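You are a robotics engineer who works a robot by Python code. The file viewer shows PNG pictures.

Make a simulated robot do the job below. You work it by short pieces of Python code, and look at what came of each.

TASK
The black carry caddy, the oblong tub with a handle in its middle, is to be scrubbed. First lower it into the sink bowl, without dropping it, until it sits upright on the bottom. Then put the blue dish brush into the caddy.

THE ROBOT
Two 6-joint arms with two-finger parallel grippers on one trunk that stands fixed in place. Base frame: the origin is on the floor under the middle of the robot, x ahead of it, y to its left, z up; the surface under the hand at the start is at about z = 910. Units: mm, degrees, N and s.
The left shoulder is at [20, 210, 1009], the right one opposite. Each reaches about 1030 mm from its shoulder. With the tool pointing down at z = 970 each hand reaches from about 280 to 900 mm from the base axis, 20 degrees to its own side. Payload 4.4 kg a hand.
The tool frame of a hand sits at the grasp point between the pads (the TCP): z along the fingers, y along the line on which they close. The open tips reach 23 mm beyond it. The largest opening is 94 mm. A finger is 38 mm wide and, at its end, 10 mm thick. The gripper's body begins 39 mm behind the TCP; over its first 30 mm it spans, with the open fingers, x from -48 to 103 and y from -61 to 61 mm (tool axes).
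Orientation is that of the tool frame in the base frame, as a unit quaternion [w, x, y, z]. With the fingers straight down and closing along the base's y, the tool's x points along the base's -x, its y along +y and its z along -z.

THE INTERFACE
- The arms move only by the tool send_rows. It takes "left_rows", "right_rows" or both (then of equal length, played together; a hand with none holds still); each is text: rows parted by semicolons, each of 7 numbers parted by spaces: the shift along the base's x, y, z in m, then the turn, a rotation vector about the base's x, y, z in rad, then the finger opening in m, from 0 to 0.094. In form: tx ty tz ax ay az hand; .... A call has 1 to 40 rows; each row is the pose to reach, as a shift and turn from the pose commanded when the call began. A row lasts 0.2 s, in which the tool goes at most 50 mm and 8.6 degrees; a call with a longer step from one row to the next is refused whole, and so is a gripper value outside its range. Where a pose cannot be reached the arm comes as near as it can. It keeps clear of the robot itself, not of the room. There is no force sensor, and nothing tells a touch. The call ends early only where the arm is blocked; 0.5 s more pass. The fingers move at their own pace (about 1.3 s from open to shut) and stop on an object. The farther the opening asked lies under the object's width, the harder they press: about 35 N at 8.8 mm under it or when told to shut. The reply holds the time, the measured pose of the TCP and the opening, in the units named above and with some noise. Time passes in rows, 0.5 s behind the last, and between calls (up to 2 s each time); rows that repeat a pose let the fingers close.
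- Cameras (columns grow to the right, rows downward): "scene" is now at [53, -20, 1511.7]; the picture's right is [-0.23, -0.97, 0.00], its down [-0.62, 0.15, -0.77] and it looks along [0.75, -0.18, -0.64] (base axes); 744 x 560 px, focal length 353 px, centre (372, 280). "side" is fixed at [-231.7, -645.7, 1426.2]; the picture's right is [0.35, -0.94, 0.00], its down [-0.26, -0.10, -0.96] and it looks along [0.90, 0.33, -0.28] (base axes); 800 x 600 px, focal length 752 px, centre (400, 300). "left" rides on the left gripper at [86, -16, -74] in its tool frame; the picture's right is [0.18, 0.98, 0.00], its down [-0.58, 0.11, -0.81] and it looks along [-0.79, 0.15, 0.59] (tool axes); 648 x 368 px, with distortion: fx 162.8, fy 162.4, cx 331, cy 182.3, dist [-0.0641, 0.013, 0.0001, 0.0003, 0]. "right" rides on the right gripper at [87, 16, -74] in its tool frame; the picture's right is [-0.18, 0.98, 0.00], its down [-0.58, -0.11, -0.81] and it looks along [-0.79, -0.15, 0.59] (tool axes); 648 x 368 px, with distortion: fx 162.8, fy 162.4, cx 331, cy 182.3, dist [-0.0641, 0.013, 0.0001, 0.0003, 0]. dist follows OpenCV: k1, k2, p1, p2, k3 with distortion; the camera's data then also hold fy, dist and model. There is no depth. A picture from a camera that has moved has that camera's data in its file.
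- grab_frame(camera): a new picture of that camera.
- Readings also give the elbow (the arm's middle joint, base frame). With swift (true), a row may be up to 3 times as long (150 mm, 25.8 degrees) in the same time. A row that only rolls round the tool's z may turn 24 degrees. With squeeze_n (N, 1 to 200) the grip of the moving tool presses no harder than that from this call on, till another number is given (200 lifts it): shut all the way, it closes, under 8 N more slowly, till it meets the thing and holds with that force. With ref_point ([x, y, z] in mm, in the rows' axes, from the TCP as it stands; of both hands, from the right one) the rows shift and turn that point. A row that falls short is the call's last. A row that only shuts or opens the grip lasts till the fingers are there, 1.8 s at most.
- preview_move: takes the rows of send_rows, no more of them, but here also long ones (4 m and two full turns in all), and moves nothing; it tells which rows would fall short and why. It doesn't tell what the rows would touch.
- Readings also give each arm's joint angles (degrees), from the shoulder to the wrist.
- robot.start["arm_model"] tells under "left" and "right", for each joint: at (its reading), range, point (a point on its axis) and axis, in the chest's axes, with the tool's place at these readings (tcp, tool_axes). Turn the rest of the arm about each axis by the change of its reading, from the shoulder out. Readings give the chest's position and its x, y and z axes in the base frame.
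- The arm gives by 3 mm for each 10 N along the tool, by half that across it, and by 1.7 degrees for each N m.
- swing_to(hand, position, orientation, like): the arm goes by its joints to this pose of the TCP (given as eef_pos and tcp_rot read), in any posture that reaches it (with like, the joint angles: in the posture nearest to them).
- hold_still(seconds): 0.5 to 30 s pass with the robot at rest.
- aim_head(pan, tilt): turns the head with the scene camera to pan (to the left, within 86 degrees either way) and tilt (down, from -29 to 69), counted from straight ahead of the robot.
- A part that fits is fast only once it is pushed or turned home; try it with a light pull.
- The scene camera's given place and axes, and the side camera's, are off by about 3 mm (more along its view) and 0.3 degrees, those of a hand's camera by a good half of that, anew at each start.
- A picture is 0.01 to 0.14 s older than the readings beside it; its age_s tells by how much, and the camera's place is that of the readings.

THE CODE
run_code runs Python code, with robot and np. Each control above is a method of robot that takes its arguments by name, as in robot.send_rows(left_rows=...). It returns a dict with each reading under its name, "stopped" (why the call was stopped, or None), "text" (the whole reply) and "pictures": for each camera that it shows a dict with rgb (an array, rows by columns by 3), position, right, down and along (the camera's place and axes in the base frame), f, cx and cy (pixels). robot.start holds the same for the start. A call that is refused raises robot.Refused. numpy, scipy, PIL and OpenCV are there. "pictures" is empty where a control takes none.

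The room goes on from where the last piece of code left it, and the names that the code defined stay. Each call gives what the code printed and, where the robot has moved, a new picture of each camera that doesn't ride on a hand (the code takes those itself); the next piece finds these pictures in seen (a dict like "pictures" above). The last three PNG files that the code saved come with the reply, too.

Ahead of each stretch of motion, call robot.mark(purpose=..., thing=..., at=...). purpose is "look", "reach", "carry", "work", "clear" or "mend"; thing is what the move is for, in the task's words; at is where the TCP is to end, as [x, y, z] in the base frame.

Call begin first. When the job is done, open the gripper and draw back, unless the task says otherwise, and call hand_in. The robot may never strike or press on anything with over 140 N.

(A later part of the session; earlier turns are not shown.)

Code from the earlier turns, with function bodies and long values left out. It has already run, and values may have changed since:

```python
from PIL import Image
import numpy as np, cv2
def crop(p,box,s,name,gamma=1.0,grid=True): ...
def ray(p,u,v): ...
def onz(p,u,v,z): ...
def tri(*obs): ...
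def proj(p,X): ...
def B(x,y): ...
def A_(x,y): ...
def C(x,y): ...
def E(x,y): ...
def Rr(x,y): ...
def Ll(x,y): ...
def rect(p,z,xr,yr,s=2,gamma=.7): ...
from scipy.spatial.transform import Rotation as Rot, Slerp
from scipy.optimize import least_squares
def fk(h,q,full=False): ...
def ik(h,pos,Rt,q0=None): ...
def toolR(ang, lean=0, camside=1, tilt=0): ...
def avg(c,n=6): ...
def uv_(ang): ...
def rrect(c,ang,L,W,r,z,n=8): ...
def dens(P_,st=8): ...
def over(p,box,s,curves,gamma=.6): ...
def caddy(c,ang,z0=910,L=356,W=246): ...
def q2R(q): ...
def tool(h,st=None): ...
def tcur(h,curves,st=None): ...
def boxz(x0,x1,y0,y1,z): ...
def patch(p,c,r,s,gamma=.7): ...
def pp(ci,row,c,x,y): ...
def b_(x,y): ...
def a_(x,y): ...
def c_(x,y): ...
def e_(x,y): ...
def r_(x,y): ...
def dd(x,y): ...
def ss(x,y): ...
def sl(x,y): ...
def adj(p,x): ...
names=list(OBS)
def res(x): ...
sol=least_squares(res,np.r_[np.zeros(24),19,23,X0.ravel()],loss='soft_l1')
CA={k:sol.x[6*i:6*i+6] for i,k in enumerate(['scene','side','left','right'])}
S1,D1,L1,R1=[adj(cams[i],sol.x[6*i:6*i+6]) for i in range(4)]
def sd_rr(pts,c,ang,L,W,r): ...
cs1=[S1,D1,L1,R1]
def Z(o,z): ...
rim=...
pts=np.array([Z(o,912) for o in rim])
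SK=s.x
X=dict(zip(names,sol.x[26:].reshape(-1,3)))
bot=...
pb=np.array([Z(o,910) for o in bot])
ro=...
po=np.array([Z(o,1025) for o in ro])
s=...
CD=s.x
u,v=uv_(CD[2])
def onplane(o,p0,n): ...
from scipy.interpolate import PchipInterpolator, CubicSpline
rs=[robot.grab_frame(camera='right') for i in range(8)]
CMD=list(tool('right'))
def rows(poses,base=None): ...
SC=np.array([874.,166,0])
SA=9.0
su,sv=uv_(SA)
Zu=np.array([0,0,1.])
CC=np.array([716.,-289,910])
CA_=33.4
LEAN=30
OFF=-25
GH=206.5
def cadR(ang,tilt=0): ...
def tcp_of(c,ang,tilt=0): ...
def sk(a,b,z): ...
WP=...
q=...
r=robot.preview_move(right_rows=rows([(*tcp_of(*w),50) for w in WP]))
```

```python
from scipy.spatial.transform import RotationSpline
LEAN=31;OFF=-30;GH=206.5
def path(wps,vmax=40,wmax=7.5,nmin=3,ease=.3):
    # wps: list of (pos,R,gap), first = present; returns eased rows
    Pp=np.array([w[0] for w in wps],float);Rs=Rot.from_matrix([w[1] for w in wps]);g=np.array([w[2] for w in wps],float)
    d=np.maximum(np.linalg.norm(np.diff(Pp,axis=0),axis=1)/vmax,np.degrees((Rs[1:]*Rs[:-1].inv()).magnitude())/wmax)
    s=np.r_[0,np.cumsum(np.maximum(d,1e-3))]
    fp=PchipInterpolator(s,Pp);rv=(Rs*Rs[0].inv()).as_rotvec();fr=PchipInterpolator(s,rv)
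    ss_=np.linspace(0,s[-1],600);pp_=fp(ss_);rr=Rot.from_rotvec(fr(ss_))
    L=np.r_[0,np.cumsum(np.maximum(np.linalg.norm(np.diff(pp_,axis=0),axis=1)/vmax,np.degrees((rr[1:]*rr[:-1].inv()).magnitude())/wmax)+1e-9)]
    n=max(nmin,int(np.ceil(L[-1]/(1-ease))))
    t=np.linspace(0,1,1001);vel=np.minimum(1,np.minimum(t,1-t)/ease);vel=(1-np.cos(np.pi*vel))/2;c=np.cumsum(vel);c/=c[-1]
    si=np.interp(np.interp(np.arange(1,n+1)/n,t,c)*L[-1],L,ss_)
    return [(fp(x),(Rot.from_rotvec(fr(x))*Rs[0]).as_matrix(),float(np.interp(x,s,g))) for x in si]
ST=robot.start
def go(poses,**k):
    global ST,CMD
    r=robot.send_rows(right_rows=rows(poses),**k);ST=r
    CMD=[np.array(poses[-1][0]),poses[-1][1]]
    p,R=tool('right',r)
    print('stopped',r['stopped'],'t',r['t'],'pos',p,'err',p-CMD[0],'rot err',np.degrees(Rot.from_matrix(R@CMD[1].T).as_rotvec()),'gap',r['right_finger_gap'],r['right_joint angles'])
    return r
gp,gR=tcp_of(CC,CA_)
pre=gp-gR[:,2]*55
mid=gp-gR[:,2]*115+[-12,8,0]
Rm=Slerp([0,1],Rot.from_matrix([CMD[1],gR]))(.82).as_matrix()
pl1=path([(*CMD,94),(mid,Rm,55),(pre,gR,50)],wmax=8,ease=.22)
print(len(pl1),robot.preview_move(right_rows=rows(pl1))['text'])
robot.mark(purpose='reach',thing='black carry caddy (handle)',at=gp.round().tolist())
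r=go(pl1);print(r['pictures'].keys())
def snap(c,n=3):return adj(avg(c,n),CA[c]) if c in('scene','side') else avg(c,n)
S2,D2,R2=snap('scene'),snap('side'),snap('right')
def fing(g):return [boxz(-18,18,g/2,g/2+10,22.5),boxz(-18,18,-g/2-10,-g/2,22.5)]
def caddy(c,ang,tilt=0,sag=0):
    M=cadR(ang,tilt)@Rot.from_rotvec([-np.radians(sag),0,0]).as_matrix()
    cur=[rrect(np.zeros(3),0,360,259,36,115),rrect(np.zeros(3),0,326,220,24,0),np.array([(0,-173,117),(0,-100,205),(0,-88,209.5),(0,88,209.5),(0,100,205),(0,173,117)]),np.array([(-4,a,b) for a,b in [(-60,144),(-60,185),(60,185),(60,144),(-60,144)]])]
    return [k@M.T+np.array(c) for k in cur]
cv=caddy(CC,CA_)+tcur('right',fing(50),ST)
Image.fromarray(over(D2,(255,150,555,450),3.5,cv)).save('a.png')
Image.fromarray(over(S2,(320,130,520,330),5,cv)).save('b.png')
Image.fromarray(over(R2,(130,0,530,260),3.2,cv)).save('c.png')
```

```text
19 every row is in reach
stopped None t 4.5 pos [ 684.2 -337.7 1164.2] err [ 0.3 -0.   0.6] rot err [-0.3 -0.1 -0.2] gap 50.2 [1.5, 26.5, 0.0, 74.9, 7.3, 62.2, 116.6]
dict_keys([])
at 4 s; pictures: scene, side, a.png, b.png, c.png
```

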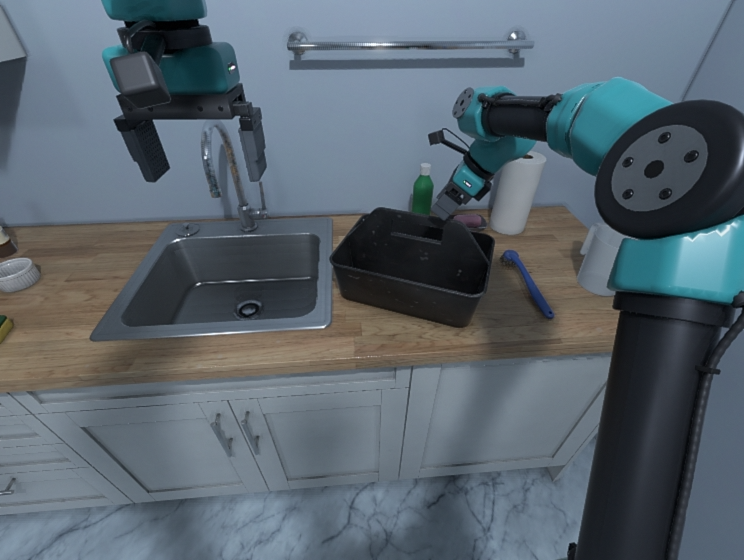

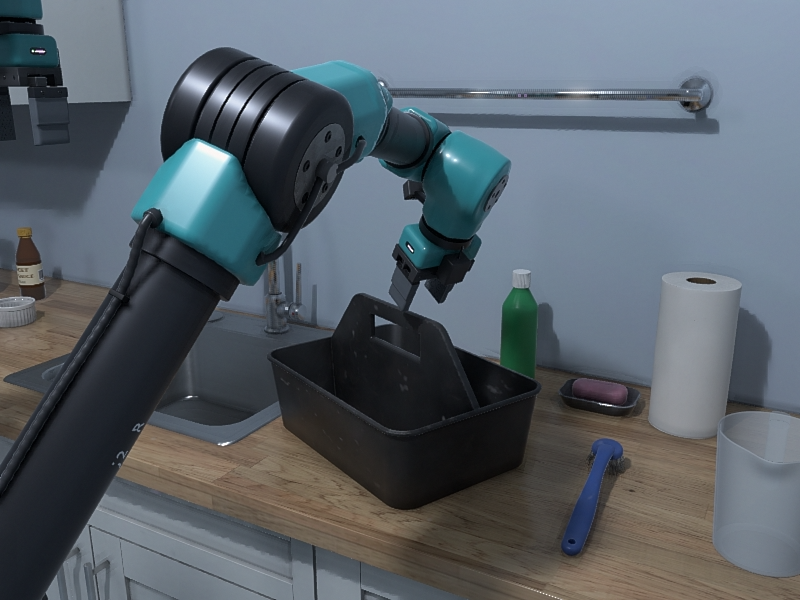

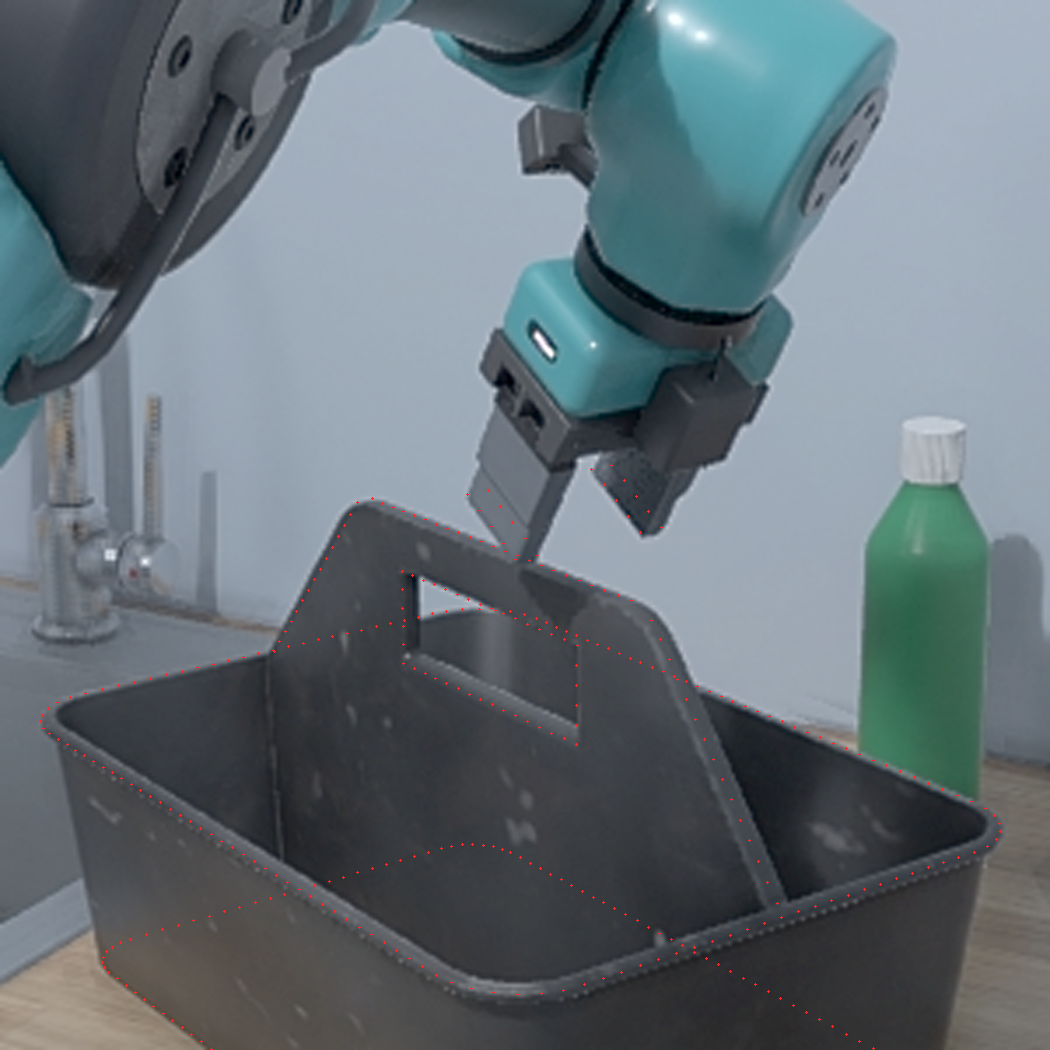

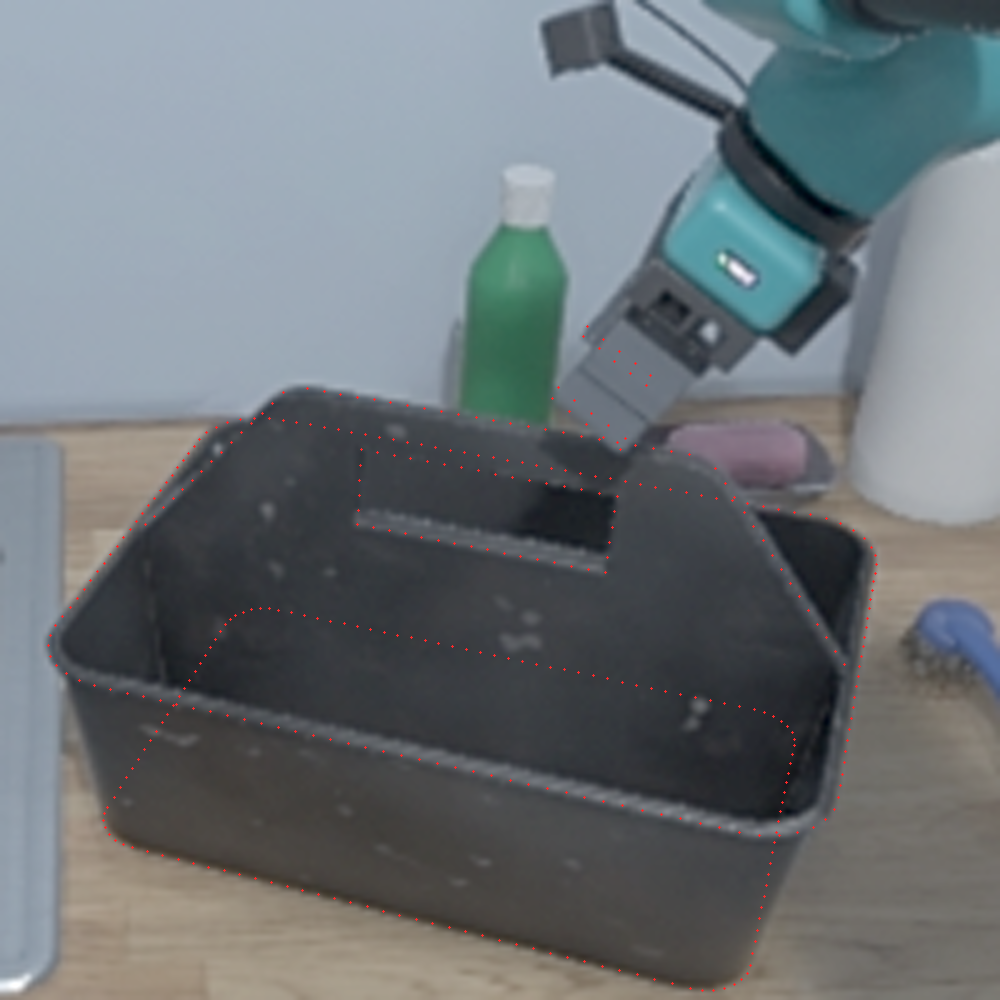

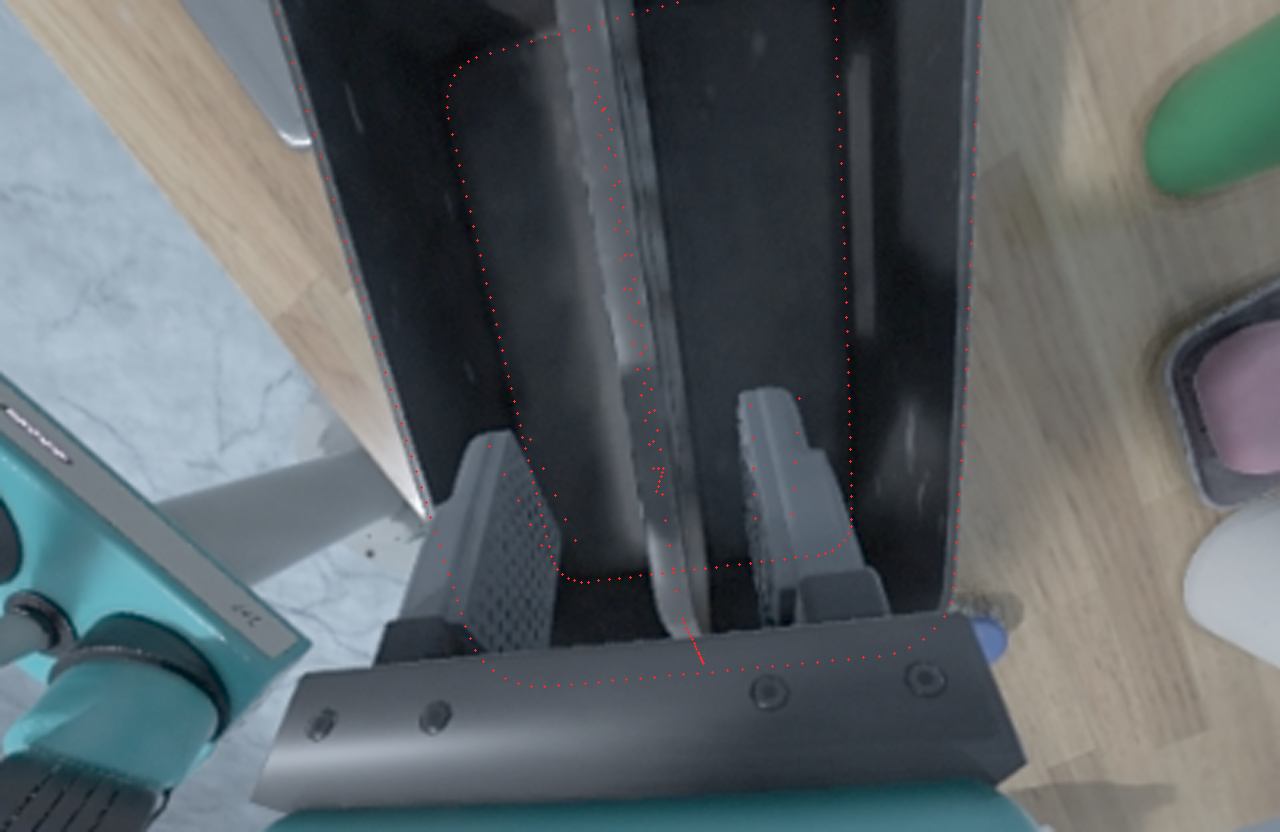

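```python
p,R=tool('right',ST)
def intool(cam,u,v,y):
    O,d=ray(cam,u,v);n=R[:,1];X_=O+d*((p+n*y-O)@n)/(d@n);return (X_-p)@R
for nm,(x,y),yy in [('box low corner',(795,355),-15),('box top',(860,285),-15),('rail corner',(728,372),-47),('teal',(770,332),-47),('cam',(555,78),0)]:
    print(nm,intool(S2,320+x/5-.5,130+y/5-.5,yy))
for nm,(x,y),yy in [('box low',(672,470),-15),('box low2',(725,460),15),('rail',(553,470),-47)]:
    print(nm,intool(D2,255+x/3.5-.5,150+y/3.5-.5,yy))
```

```text
box low corner [-47.3 -15.  -47.4]
box top [-46.2 -15.  -85.2]
rail corner [-25.7 -47.  -39.2]
teal [-26.8 -47.  -62.3]
cam [ 96.1   0.  -69.1]
box low [-51.6 -15.  -51. ]
box low2 [-47.5  15.  -45.6]
rail [-28.3 -47.  -36.4]
at 4 s; pictures: none, as the robot has not moved
```

```python
GH=201.5
gp,gR=tcp_of(CC,CA_)
robot.mark(purpose='reach',thing='black carry caddy (handle)',at=gp.round().tolist())
pl=path([(*CMD,50),(gp,gR,36)],vmax=22,nmin=4)
pl+=[(gp,gR,0)]
r=go(pl)
S2,D2,R2=snap('scene'),snap('side'),snap('right')
cv=caddy(CC,CA_)
Image.fromarray(over(D2,(255,220,555,520),3.5,cv)).save('a.png')
Image.fromarray(over(S2,(320,150,520,335),5,cv)).save('b.png')
```

```text
stopped None t 6.5 pos [ 698.8 -313.3 1110.7] err [-0.7  0.7 -0.8] rot err [-0.2  0.1 -0.3] gap 11.9 [1.0, 29.8, 0.0, 78.2, 7.7, 55.7, 116.2]
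at 7 s; pictures: scene, side, a.png, b.png
```

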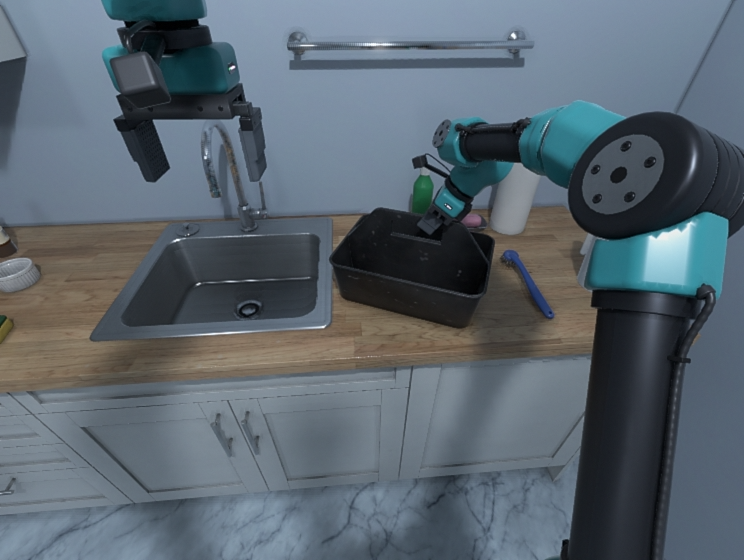

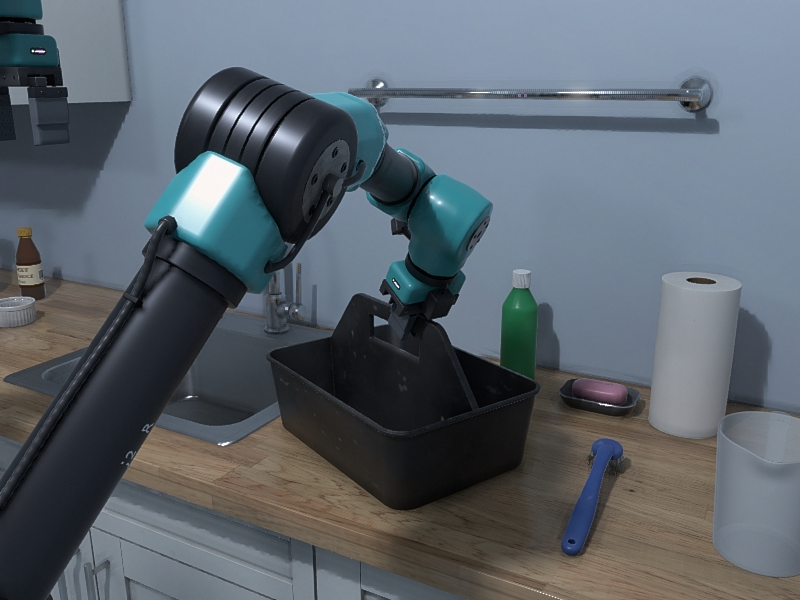

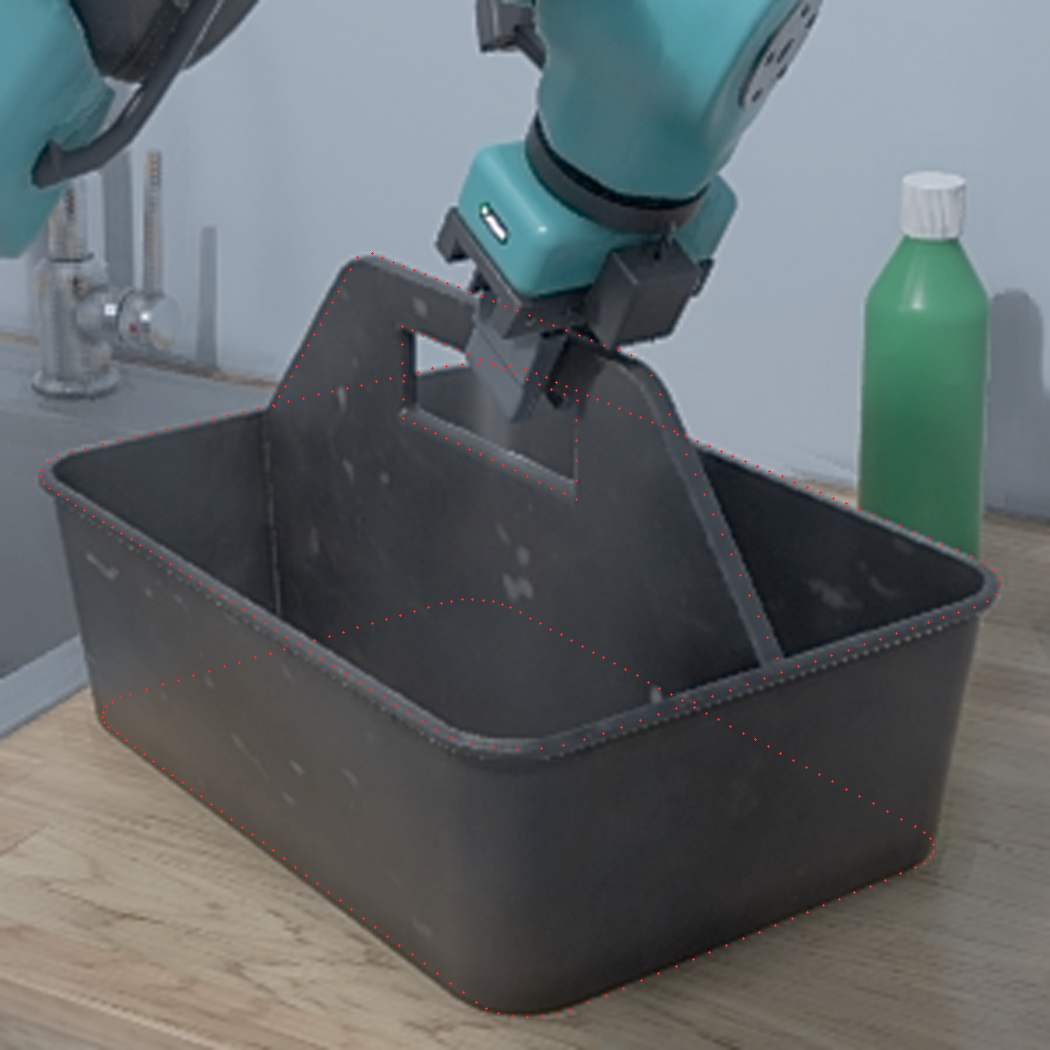

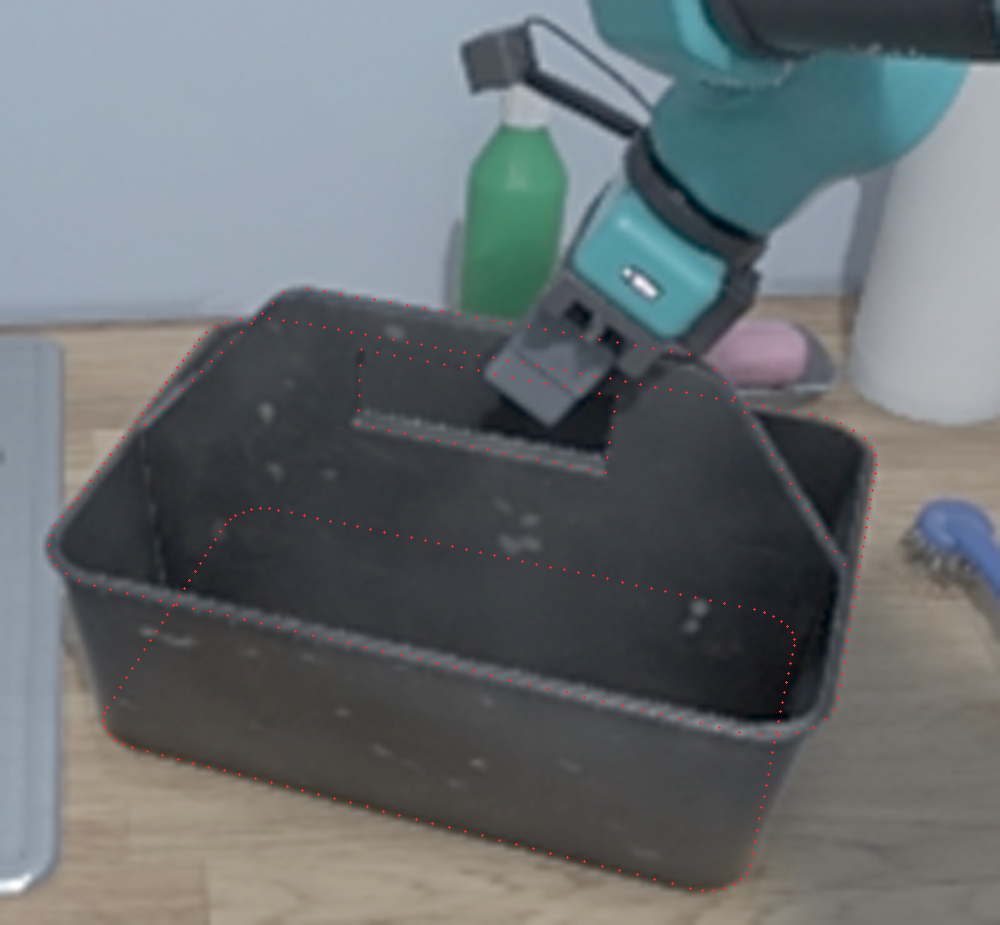

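```python
RG=R2
fin=tcp_of(sk(-28,-37,738),9)[0]
robot.mark(purpose='carry',thing='black carry caddy',at=fin.round().tolist())
c1=(CC+[0,6,45],33.0,0)
r=go(path([(*CMD,0),(*tcp_of(CC+[0,1,20],CA_),0),(*tcp_of(*c1),0)],vmax=14,nmin=5))
S2,D2,R2=snap('scene'),snap('side'),snap('right')
cv=caddy(*c1)
Image.fromarray(over(D2,(255,220,555,520),3.5,cv)).save('a.png')
Image.fromarray(over(S2,(320,150,520,335),5,cv)).save('b.png')
Image.fromarray(np.vstack([over(q,(0,0,648,250),2,[]) for q in(RG,R2)])).save('c.png')
```

```text
stopped None t 7.8 pos [ 699.1 -309.  1157.8] err [-0.6 -0.8  1.3] rot err [ 0.1 -0.3  0. ] gap 11.9 [-0.7, 28.5, 0.0, 74.1, 7.1, 61.0, 118.1]
at 8 s; pictures: scene, side, a.png, b.png, c.png
```

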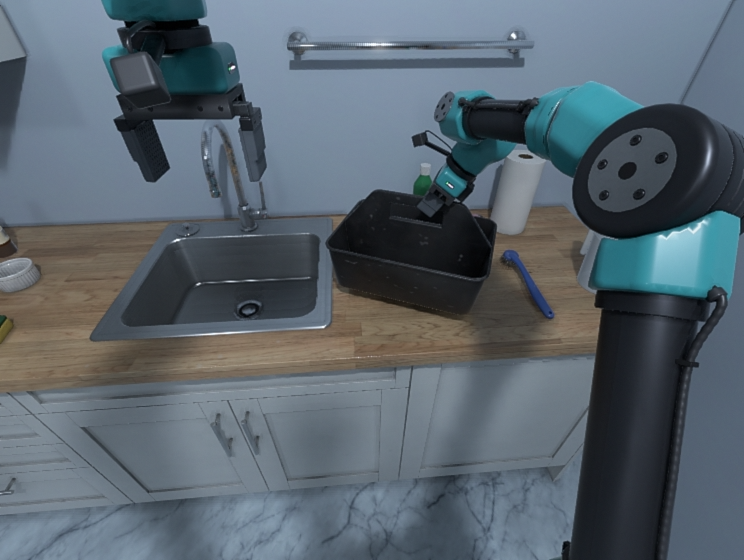

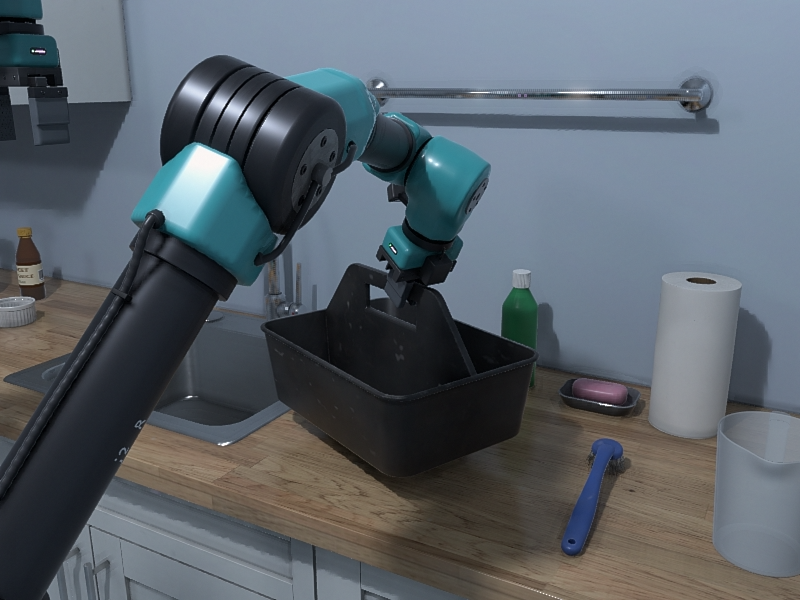

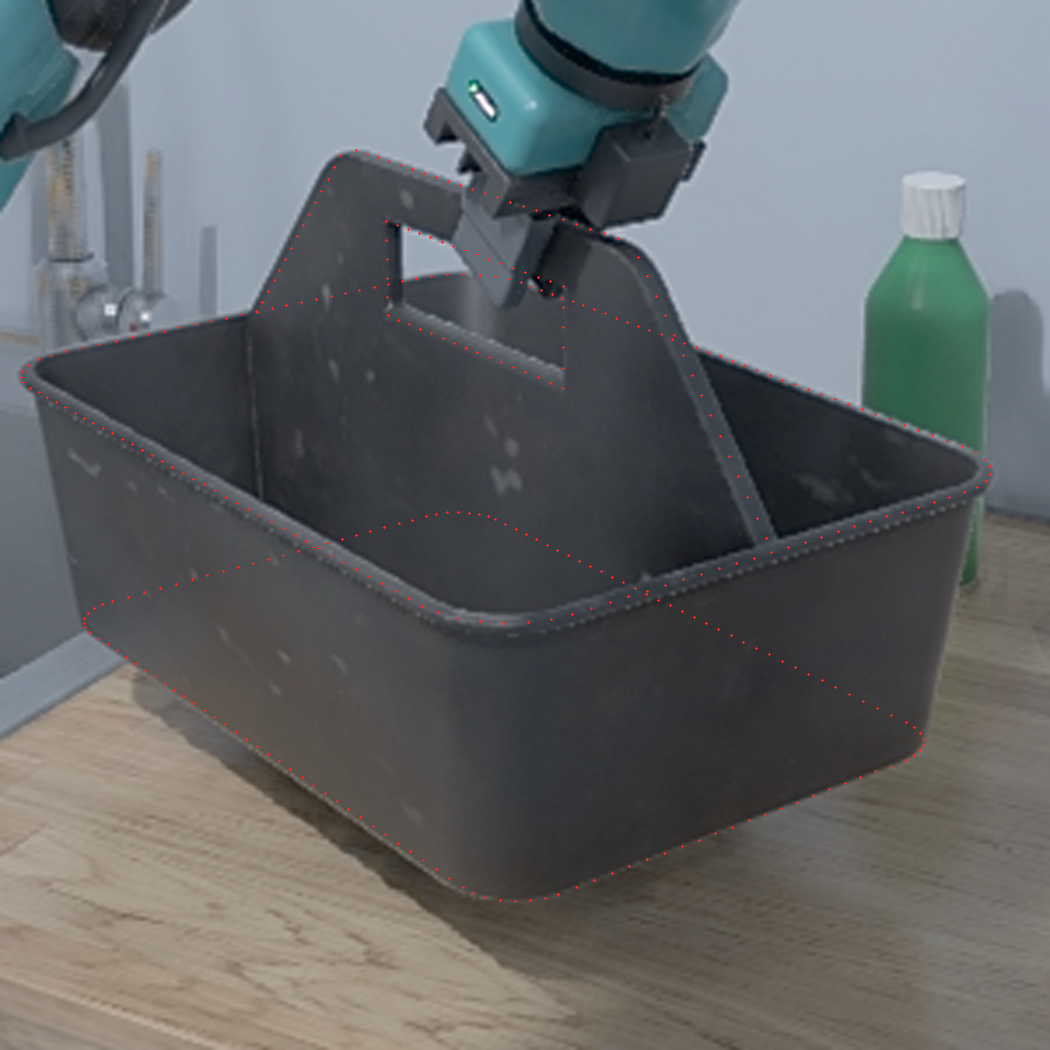

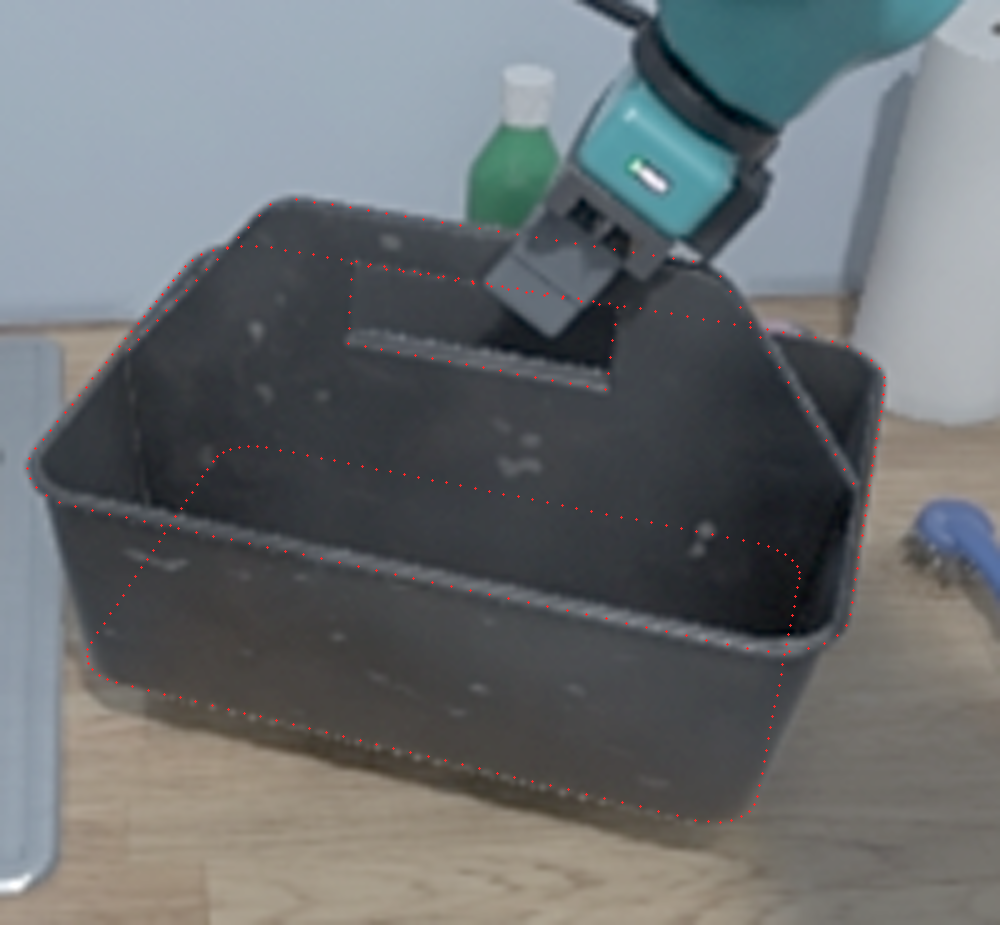

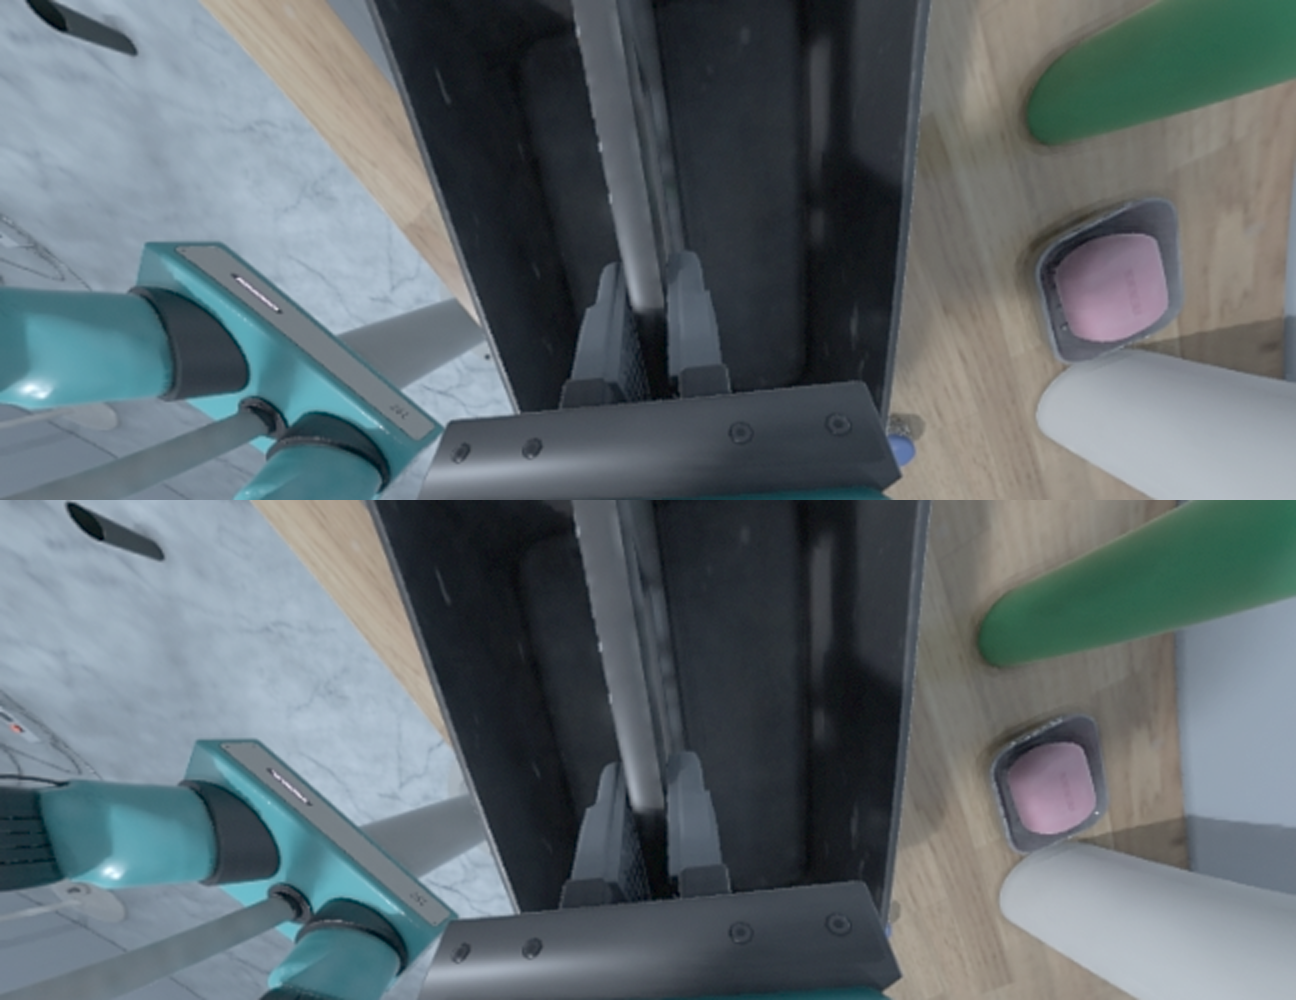

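```python
def cadpose(p,R):
    M=R@toolR(0,LEAN,1).T@cadR(0);return p-M@[0,OFF,GH],M
body=np.vstack([dens(rrect(np.zeros(3),0,326+26*z/110,220+30*z/110,24+8*z/110,z),15) for z in range(0,111,10)]+[dens(rrect(np.zeros(3),0,361,260,36,z),15) for z in(111,117)])
SPOUT=np.array([925,163,1114.])
def clear(p,R):
    c,M=cadpose(p,R);X_=body@M.T+c;z=X_[:,2]
    d=-sd_rr(X_,SC,SA,455,367,43)-np.clip((912-z)/174,0,1)*10
    cl=np.where(z>913,np.where(d>0,np.hypot(d,z-913),z-913),d)
    top=np.vstack([X_,np.array([(0,a,209) for a in range(-100,101,20)])@M.T+c])
    ds=np.hypot(np.maximum(np.linalg.norm(top[:,:2]-SPOUT[:2],axis=1)-14,0),np.maximum(SPOUT[2]-top[:,2],0))
    return round(cl.min(),1),round(z.min(),1),round(ds.min(),1)
hov=(sk(-38,-45,940),9,6)
W1=[(*CMD,0),(*tcp_of((748,-90,958),21,2.5),0),(*tcp_of(sk(-58,-48,952),10.5,5.5),0),(*tcp_of(*hov),0)]
W2=[(*tcp_of(*hov),0),(*tcp_of(sk(-31,-37,860),9,4),0),(*tcp_of(sk(-27,-35,800),9,1.5),0),(*tcp_of(sk(-26,-35,755),9,0),0),(*tcp_of(sk(-26,-35,738),9,0),0)]
p1=path(W1,vmax=36,ease=.3);p2=path(W2,vmax=22)
q=ST['right_joint angles']
for p,R,g in p1+p2:
    q,e=ik('right',p,R,q);print(p,clear(p,R),q[3].round(1),round(e,1),fk('right',q,True)[2][3])
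print(len(p1),len(p2),robot.preview_move(right_rows=rows(p1+p2))['text'])
```

```text
[ 699.7 -307.2 1156.5] (np.float64(42.0), np.float64(955.0), np.float64(295.6)) 73.9 0.0 [ 280.5 -339.8 1376.7]
[ 700.3 -300.8 1156.8] (np.float64(42.1), np.float64(955.1), np.float64(290.5)) 74.0 0.0 [ 281.1 -337.4 1377.2]
[ 701.7 -285.6 1157.2] (np.float64(42.2), np.float64(955.2), np.float64(277.8)) 74.3 0.0 [ 282.6 -331.5 1378. ]
[ 704.4 -260.8 1157.9] (np.float64(42.3), np.float64(955.3), np.float64(256.1)) 74.6 0.0 [ 286.  -321.6 1378.8]
[ 708.7 -229.1 1158.5] (np.float64(42.1), np.float64(955.1), np.float64(226.9)) 74.4 0.0 [ 291.5 -308.1 1378.6]
[ 714.  -195.1 1159. ] (np.float64(41.8), np.float64(954.8), np.float64(193.6)) 73.7 0.0 [ 298.7 -292.6 1377.1]
[ 720.  -161.2 1159.2] (np.float64(41.2), np.float64(954.2), np.float64(159.3)) 72.5 0.0 [ 307.  -275.9 1374.1]
[ 726.5 -127.3 1159.3] (np.float64(40.5), np.float64(953.5), np.float64(124.1)) 70.7 0.0 [ 316.1 -258.  1369.6]
[ 733.9  -93.7 1159.3] (np.float64(39.7), np.float64(952.7), np.float64(89.0)) 68.2 0.0 [ 326.1 -238.8 1363.3]
[ 743.1  -60.5 1159. ] (np.float64(38.7), np.float64(951.7), np.float64(56.3)) 64.9 0.0 [ 337.6 -217.9 1354.1]
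[ 753.7  -27.7 1158.5] (np.float64(37.4), np.float64(950.4), np.float64(34.4)) 60.5 0.0 [ 350.1 -195.2 1342. ]
[ 764.9    4.9 1157.6] (np.float64(35.8), np.float64(948.8), np.float64(32.0)) 55.2 0.0 [ 363.2 -170.8 1326.4]
[ 776.2   37.3 1156.2] (np.float64(33.6), np.float64(946.6), np.float64(32.5)) 48.8 0.0 [ 376.6 -144.4 1306.8]
[ 786.2   67.6 1154.4] (np.float64(31.0), np.float64(944.0), np.float64(33.3)) 41.4 0.0 [ 389.2 -117.5 1283.4]
[ 793.3   91.2 1152.4] (np.float64(31.8), np.float64(941.3), np.float64(34.0)) 34.2 0.0 [ 399.2  -94.1 1260. ]
[ 796.7  103.7 1144.8] (np.float64(31.1), np.float64(933.1), np.float64(40.7)) 31.2 0.0 [ 404.1  -82.7 1246.7]
[ 797.9  108.4 1140.9] (np.float64(31.8), np.float64(929.1), np.float64(44.3)) 30.2 0.0 [ 405.9  -78.5 1241.4]
[ 798.1  109.2 1140.4] (np.float64(32.0), np.float64(928.5), np.float64(44.7)) 30.0 0.0 [ 406.2  -77.9 1240.6]
[ 798.3  109.2 1139.5] (np.float64(31.6), np.float64(927.6), np.float64(45.7)) 30.1 0.0 [ 406.4  -77.9 1240.3]
[ 799.5  109.6 1133.5] (np.float64(29.4), np.float64(921.8), np.float64(51.9)) 30.5 0.0 [ 407.5  -78.1 1238.6]
[ 802.2  110.5 1120.4] (np.float64(28.4), np.float64(909.1), np.float64(65.8)) 31.2 0.0 [ 410.1  -78.2 1234.1]
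[ 806.   111.6 1101.6] (np.float64(27.8), np.float64(890.9), np.float64(86.0)) 31.8 0.0 [ 414.3  -77.8 1226.5]
[ 810.1  112.8 1081.2] (np.float64(25.7), np.float64(871.5), np.float64(95.7)) 32.0 0.0 [ 419.3  -76.7 1216.6]
[ 814.1  113.7 1060.7] (np.float64(23.9), np.float64(852.1), np.float64(99.6)) 31.7 0.0 [ 424.5  -75.2 1205.2]
[ 818.2  114.7 1040.4] (np.float64(22.5), np.float64(833.0), np.float64(107.3)) 30.6 0.0 [ 430.1  -72.7 1191.2]
[ 822.2  115.6 1019.9] (np.float64(18.0), np.float64(814.2), np.float64(118.3)) 28.9 0.0 [ 436.   -69.5 1174.9]
[825.6 116.  999.4] (np.float64(15.4), np.float64(795.2), np.float64(132.1)) 27.4 0.0 [ 441.1  -66.9 1159.2]
[828.8 116.1 978.8] (np.float64(16.1), np.float64(776.3), np.float64(147.6)) 25.4 0.0 [ 446.   -64.  1141.6]
[830.6 116.2 959.7] (np.float64(16.0), np.float64(758.2), np.float64(163.6)) 24.9 0.0 [ 449.2  -63.  1129.7]
[830.7 116.2 946.4] (np.float64(15.3), np.float64(744.9), np.float64(175.7)) 26.3 0.0 [ 450.3  -64.4 1127.2]
[830.7 116.2 940.4] (np.float64(14.9), np.float64(738.9), np.float64(181.1)) 26.8 0.0 [ 450.9  -64.9 1125.9]
[830.7 116.2 939.5] (np.float64(14.9), np.float64(738.0), np.float64(182.0)) 26.9 0.0 [ 450.9  -65.  1125.7]
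18 14 every row is in reach
at 8 s; pictures: scene, side
```

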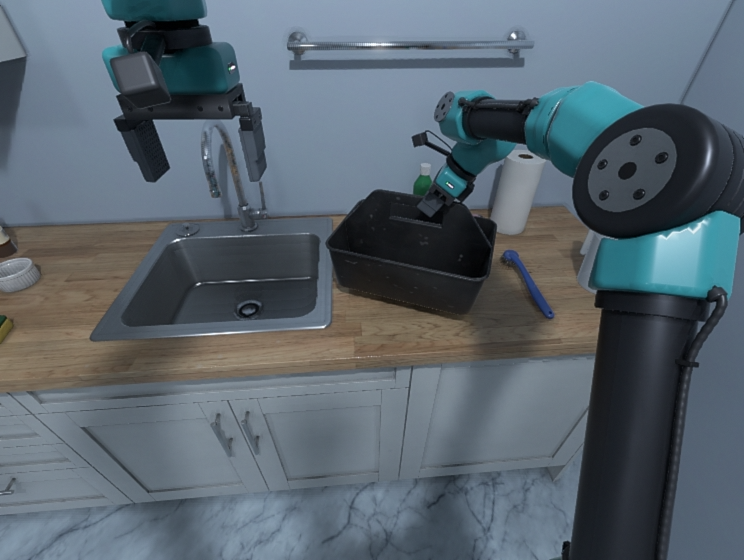

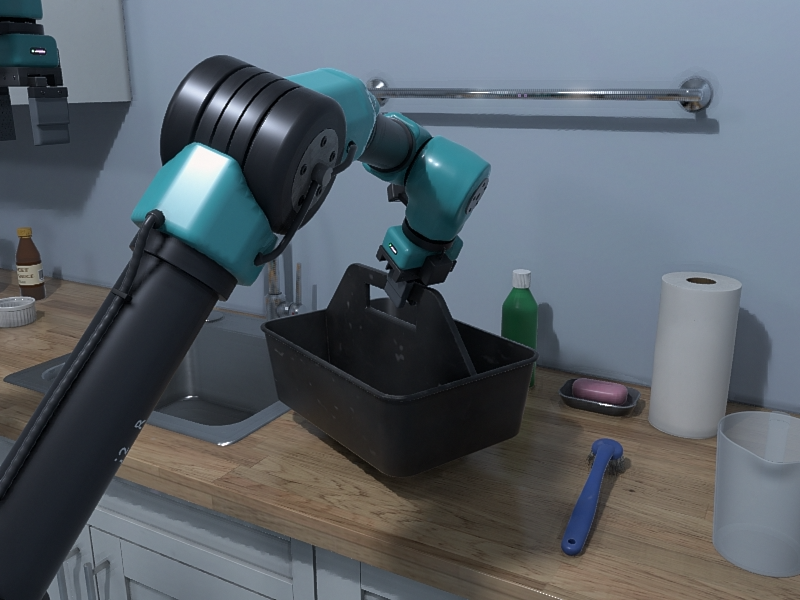

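```python
robot.mark(purpose='carry',thing='black carry caddy',at=p2[-1][0].round().tolist())
r=go(p1)
S2,D2,R2,L2=snap('scene'),snap('side'),snap('right'),adj(avg('left',3),CA['left'])
snk=[rrect(SC,SA,455,367,43,912)]
cv=caddy(*hov)+snk
Image.fromarray(over(D2,(0,180,340,470),3.5,cv)).save('a.png')
Image.fromarray(over(S2,(80,130,380,350),4,cv)).save('b.png')
Image.fromarray(np.vstack([over(R2,(100,0,548,230),3,cv),over(L2,(240,70,464,200),6,cv)])).save('c.png')
```

```text
stopped None t 11.8 pos [ 798.6  108.1 1141.4] err [ 0.5 -1.1  1. ] rot err [0.1 0.  0.1] gap 11.9 [-27.7, 63.5, 0.0, 29.6, 4.5, 73.6, 122.5]
at 12 s; pictures: scene, side, a.png, b.png, c.png
```

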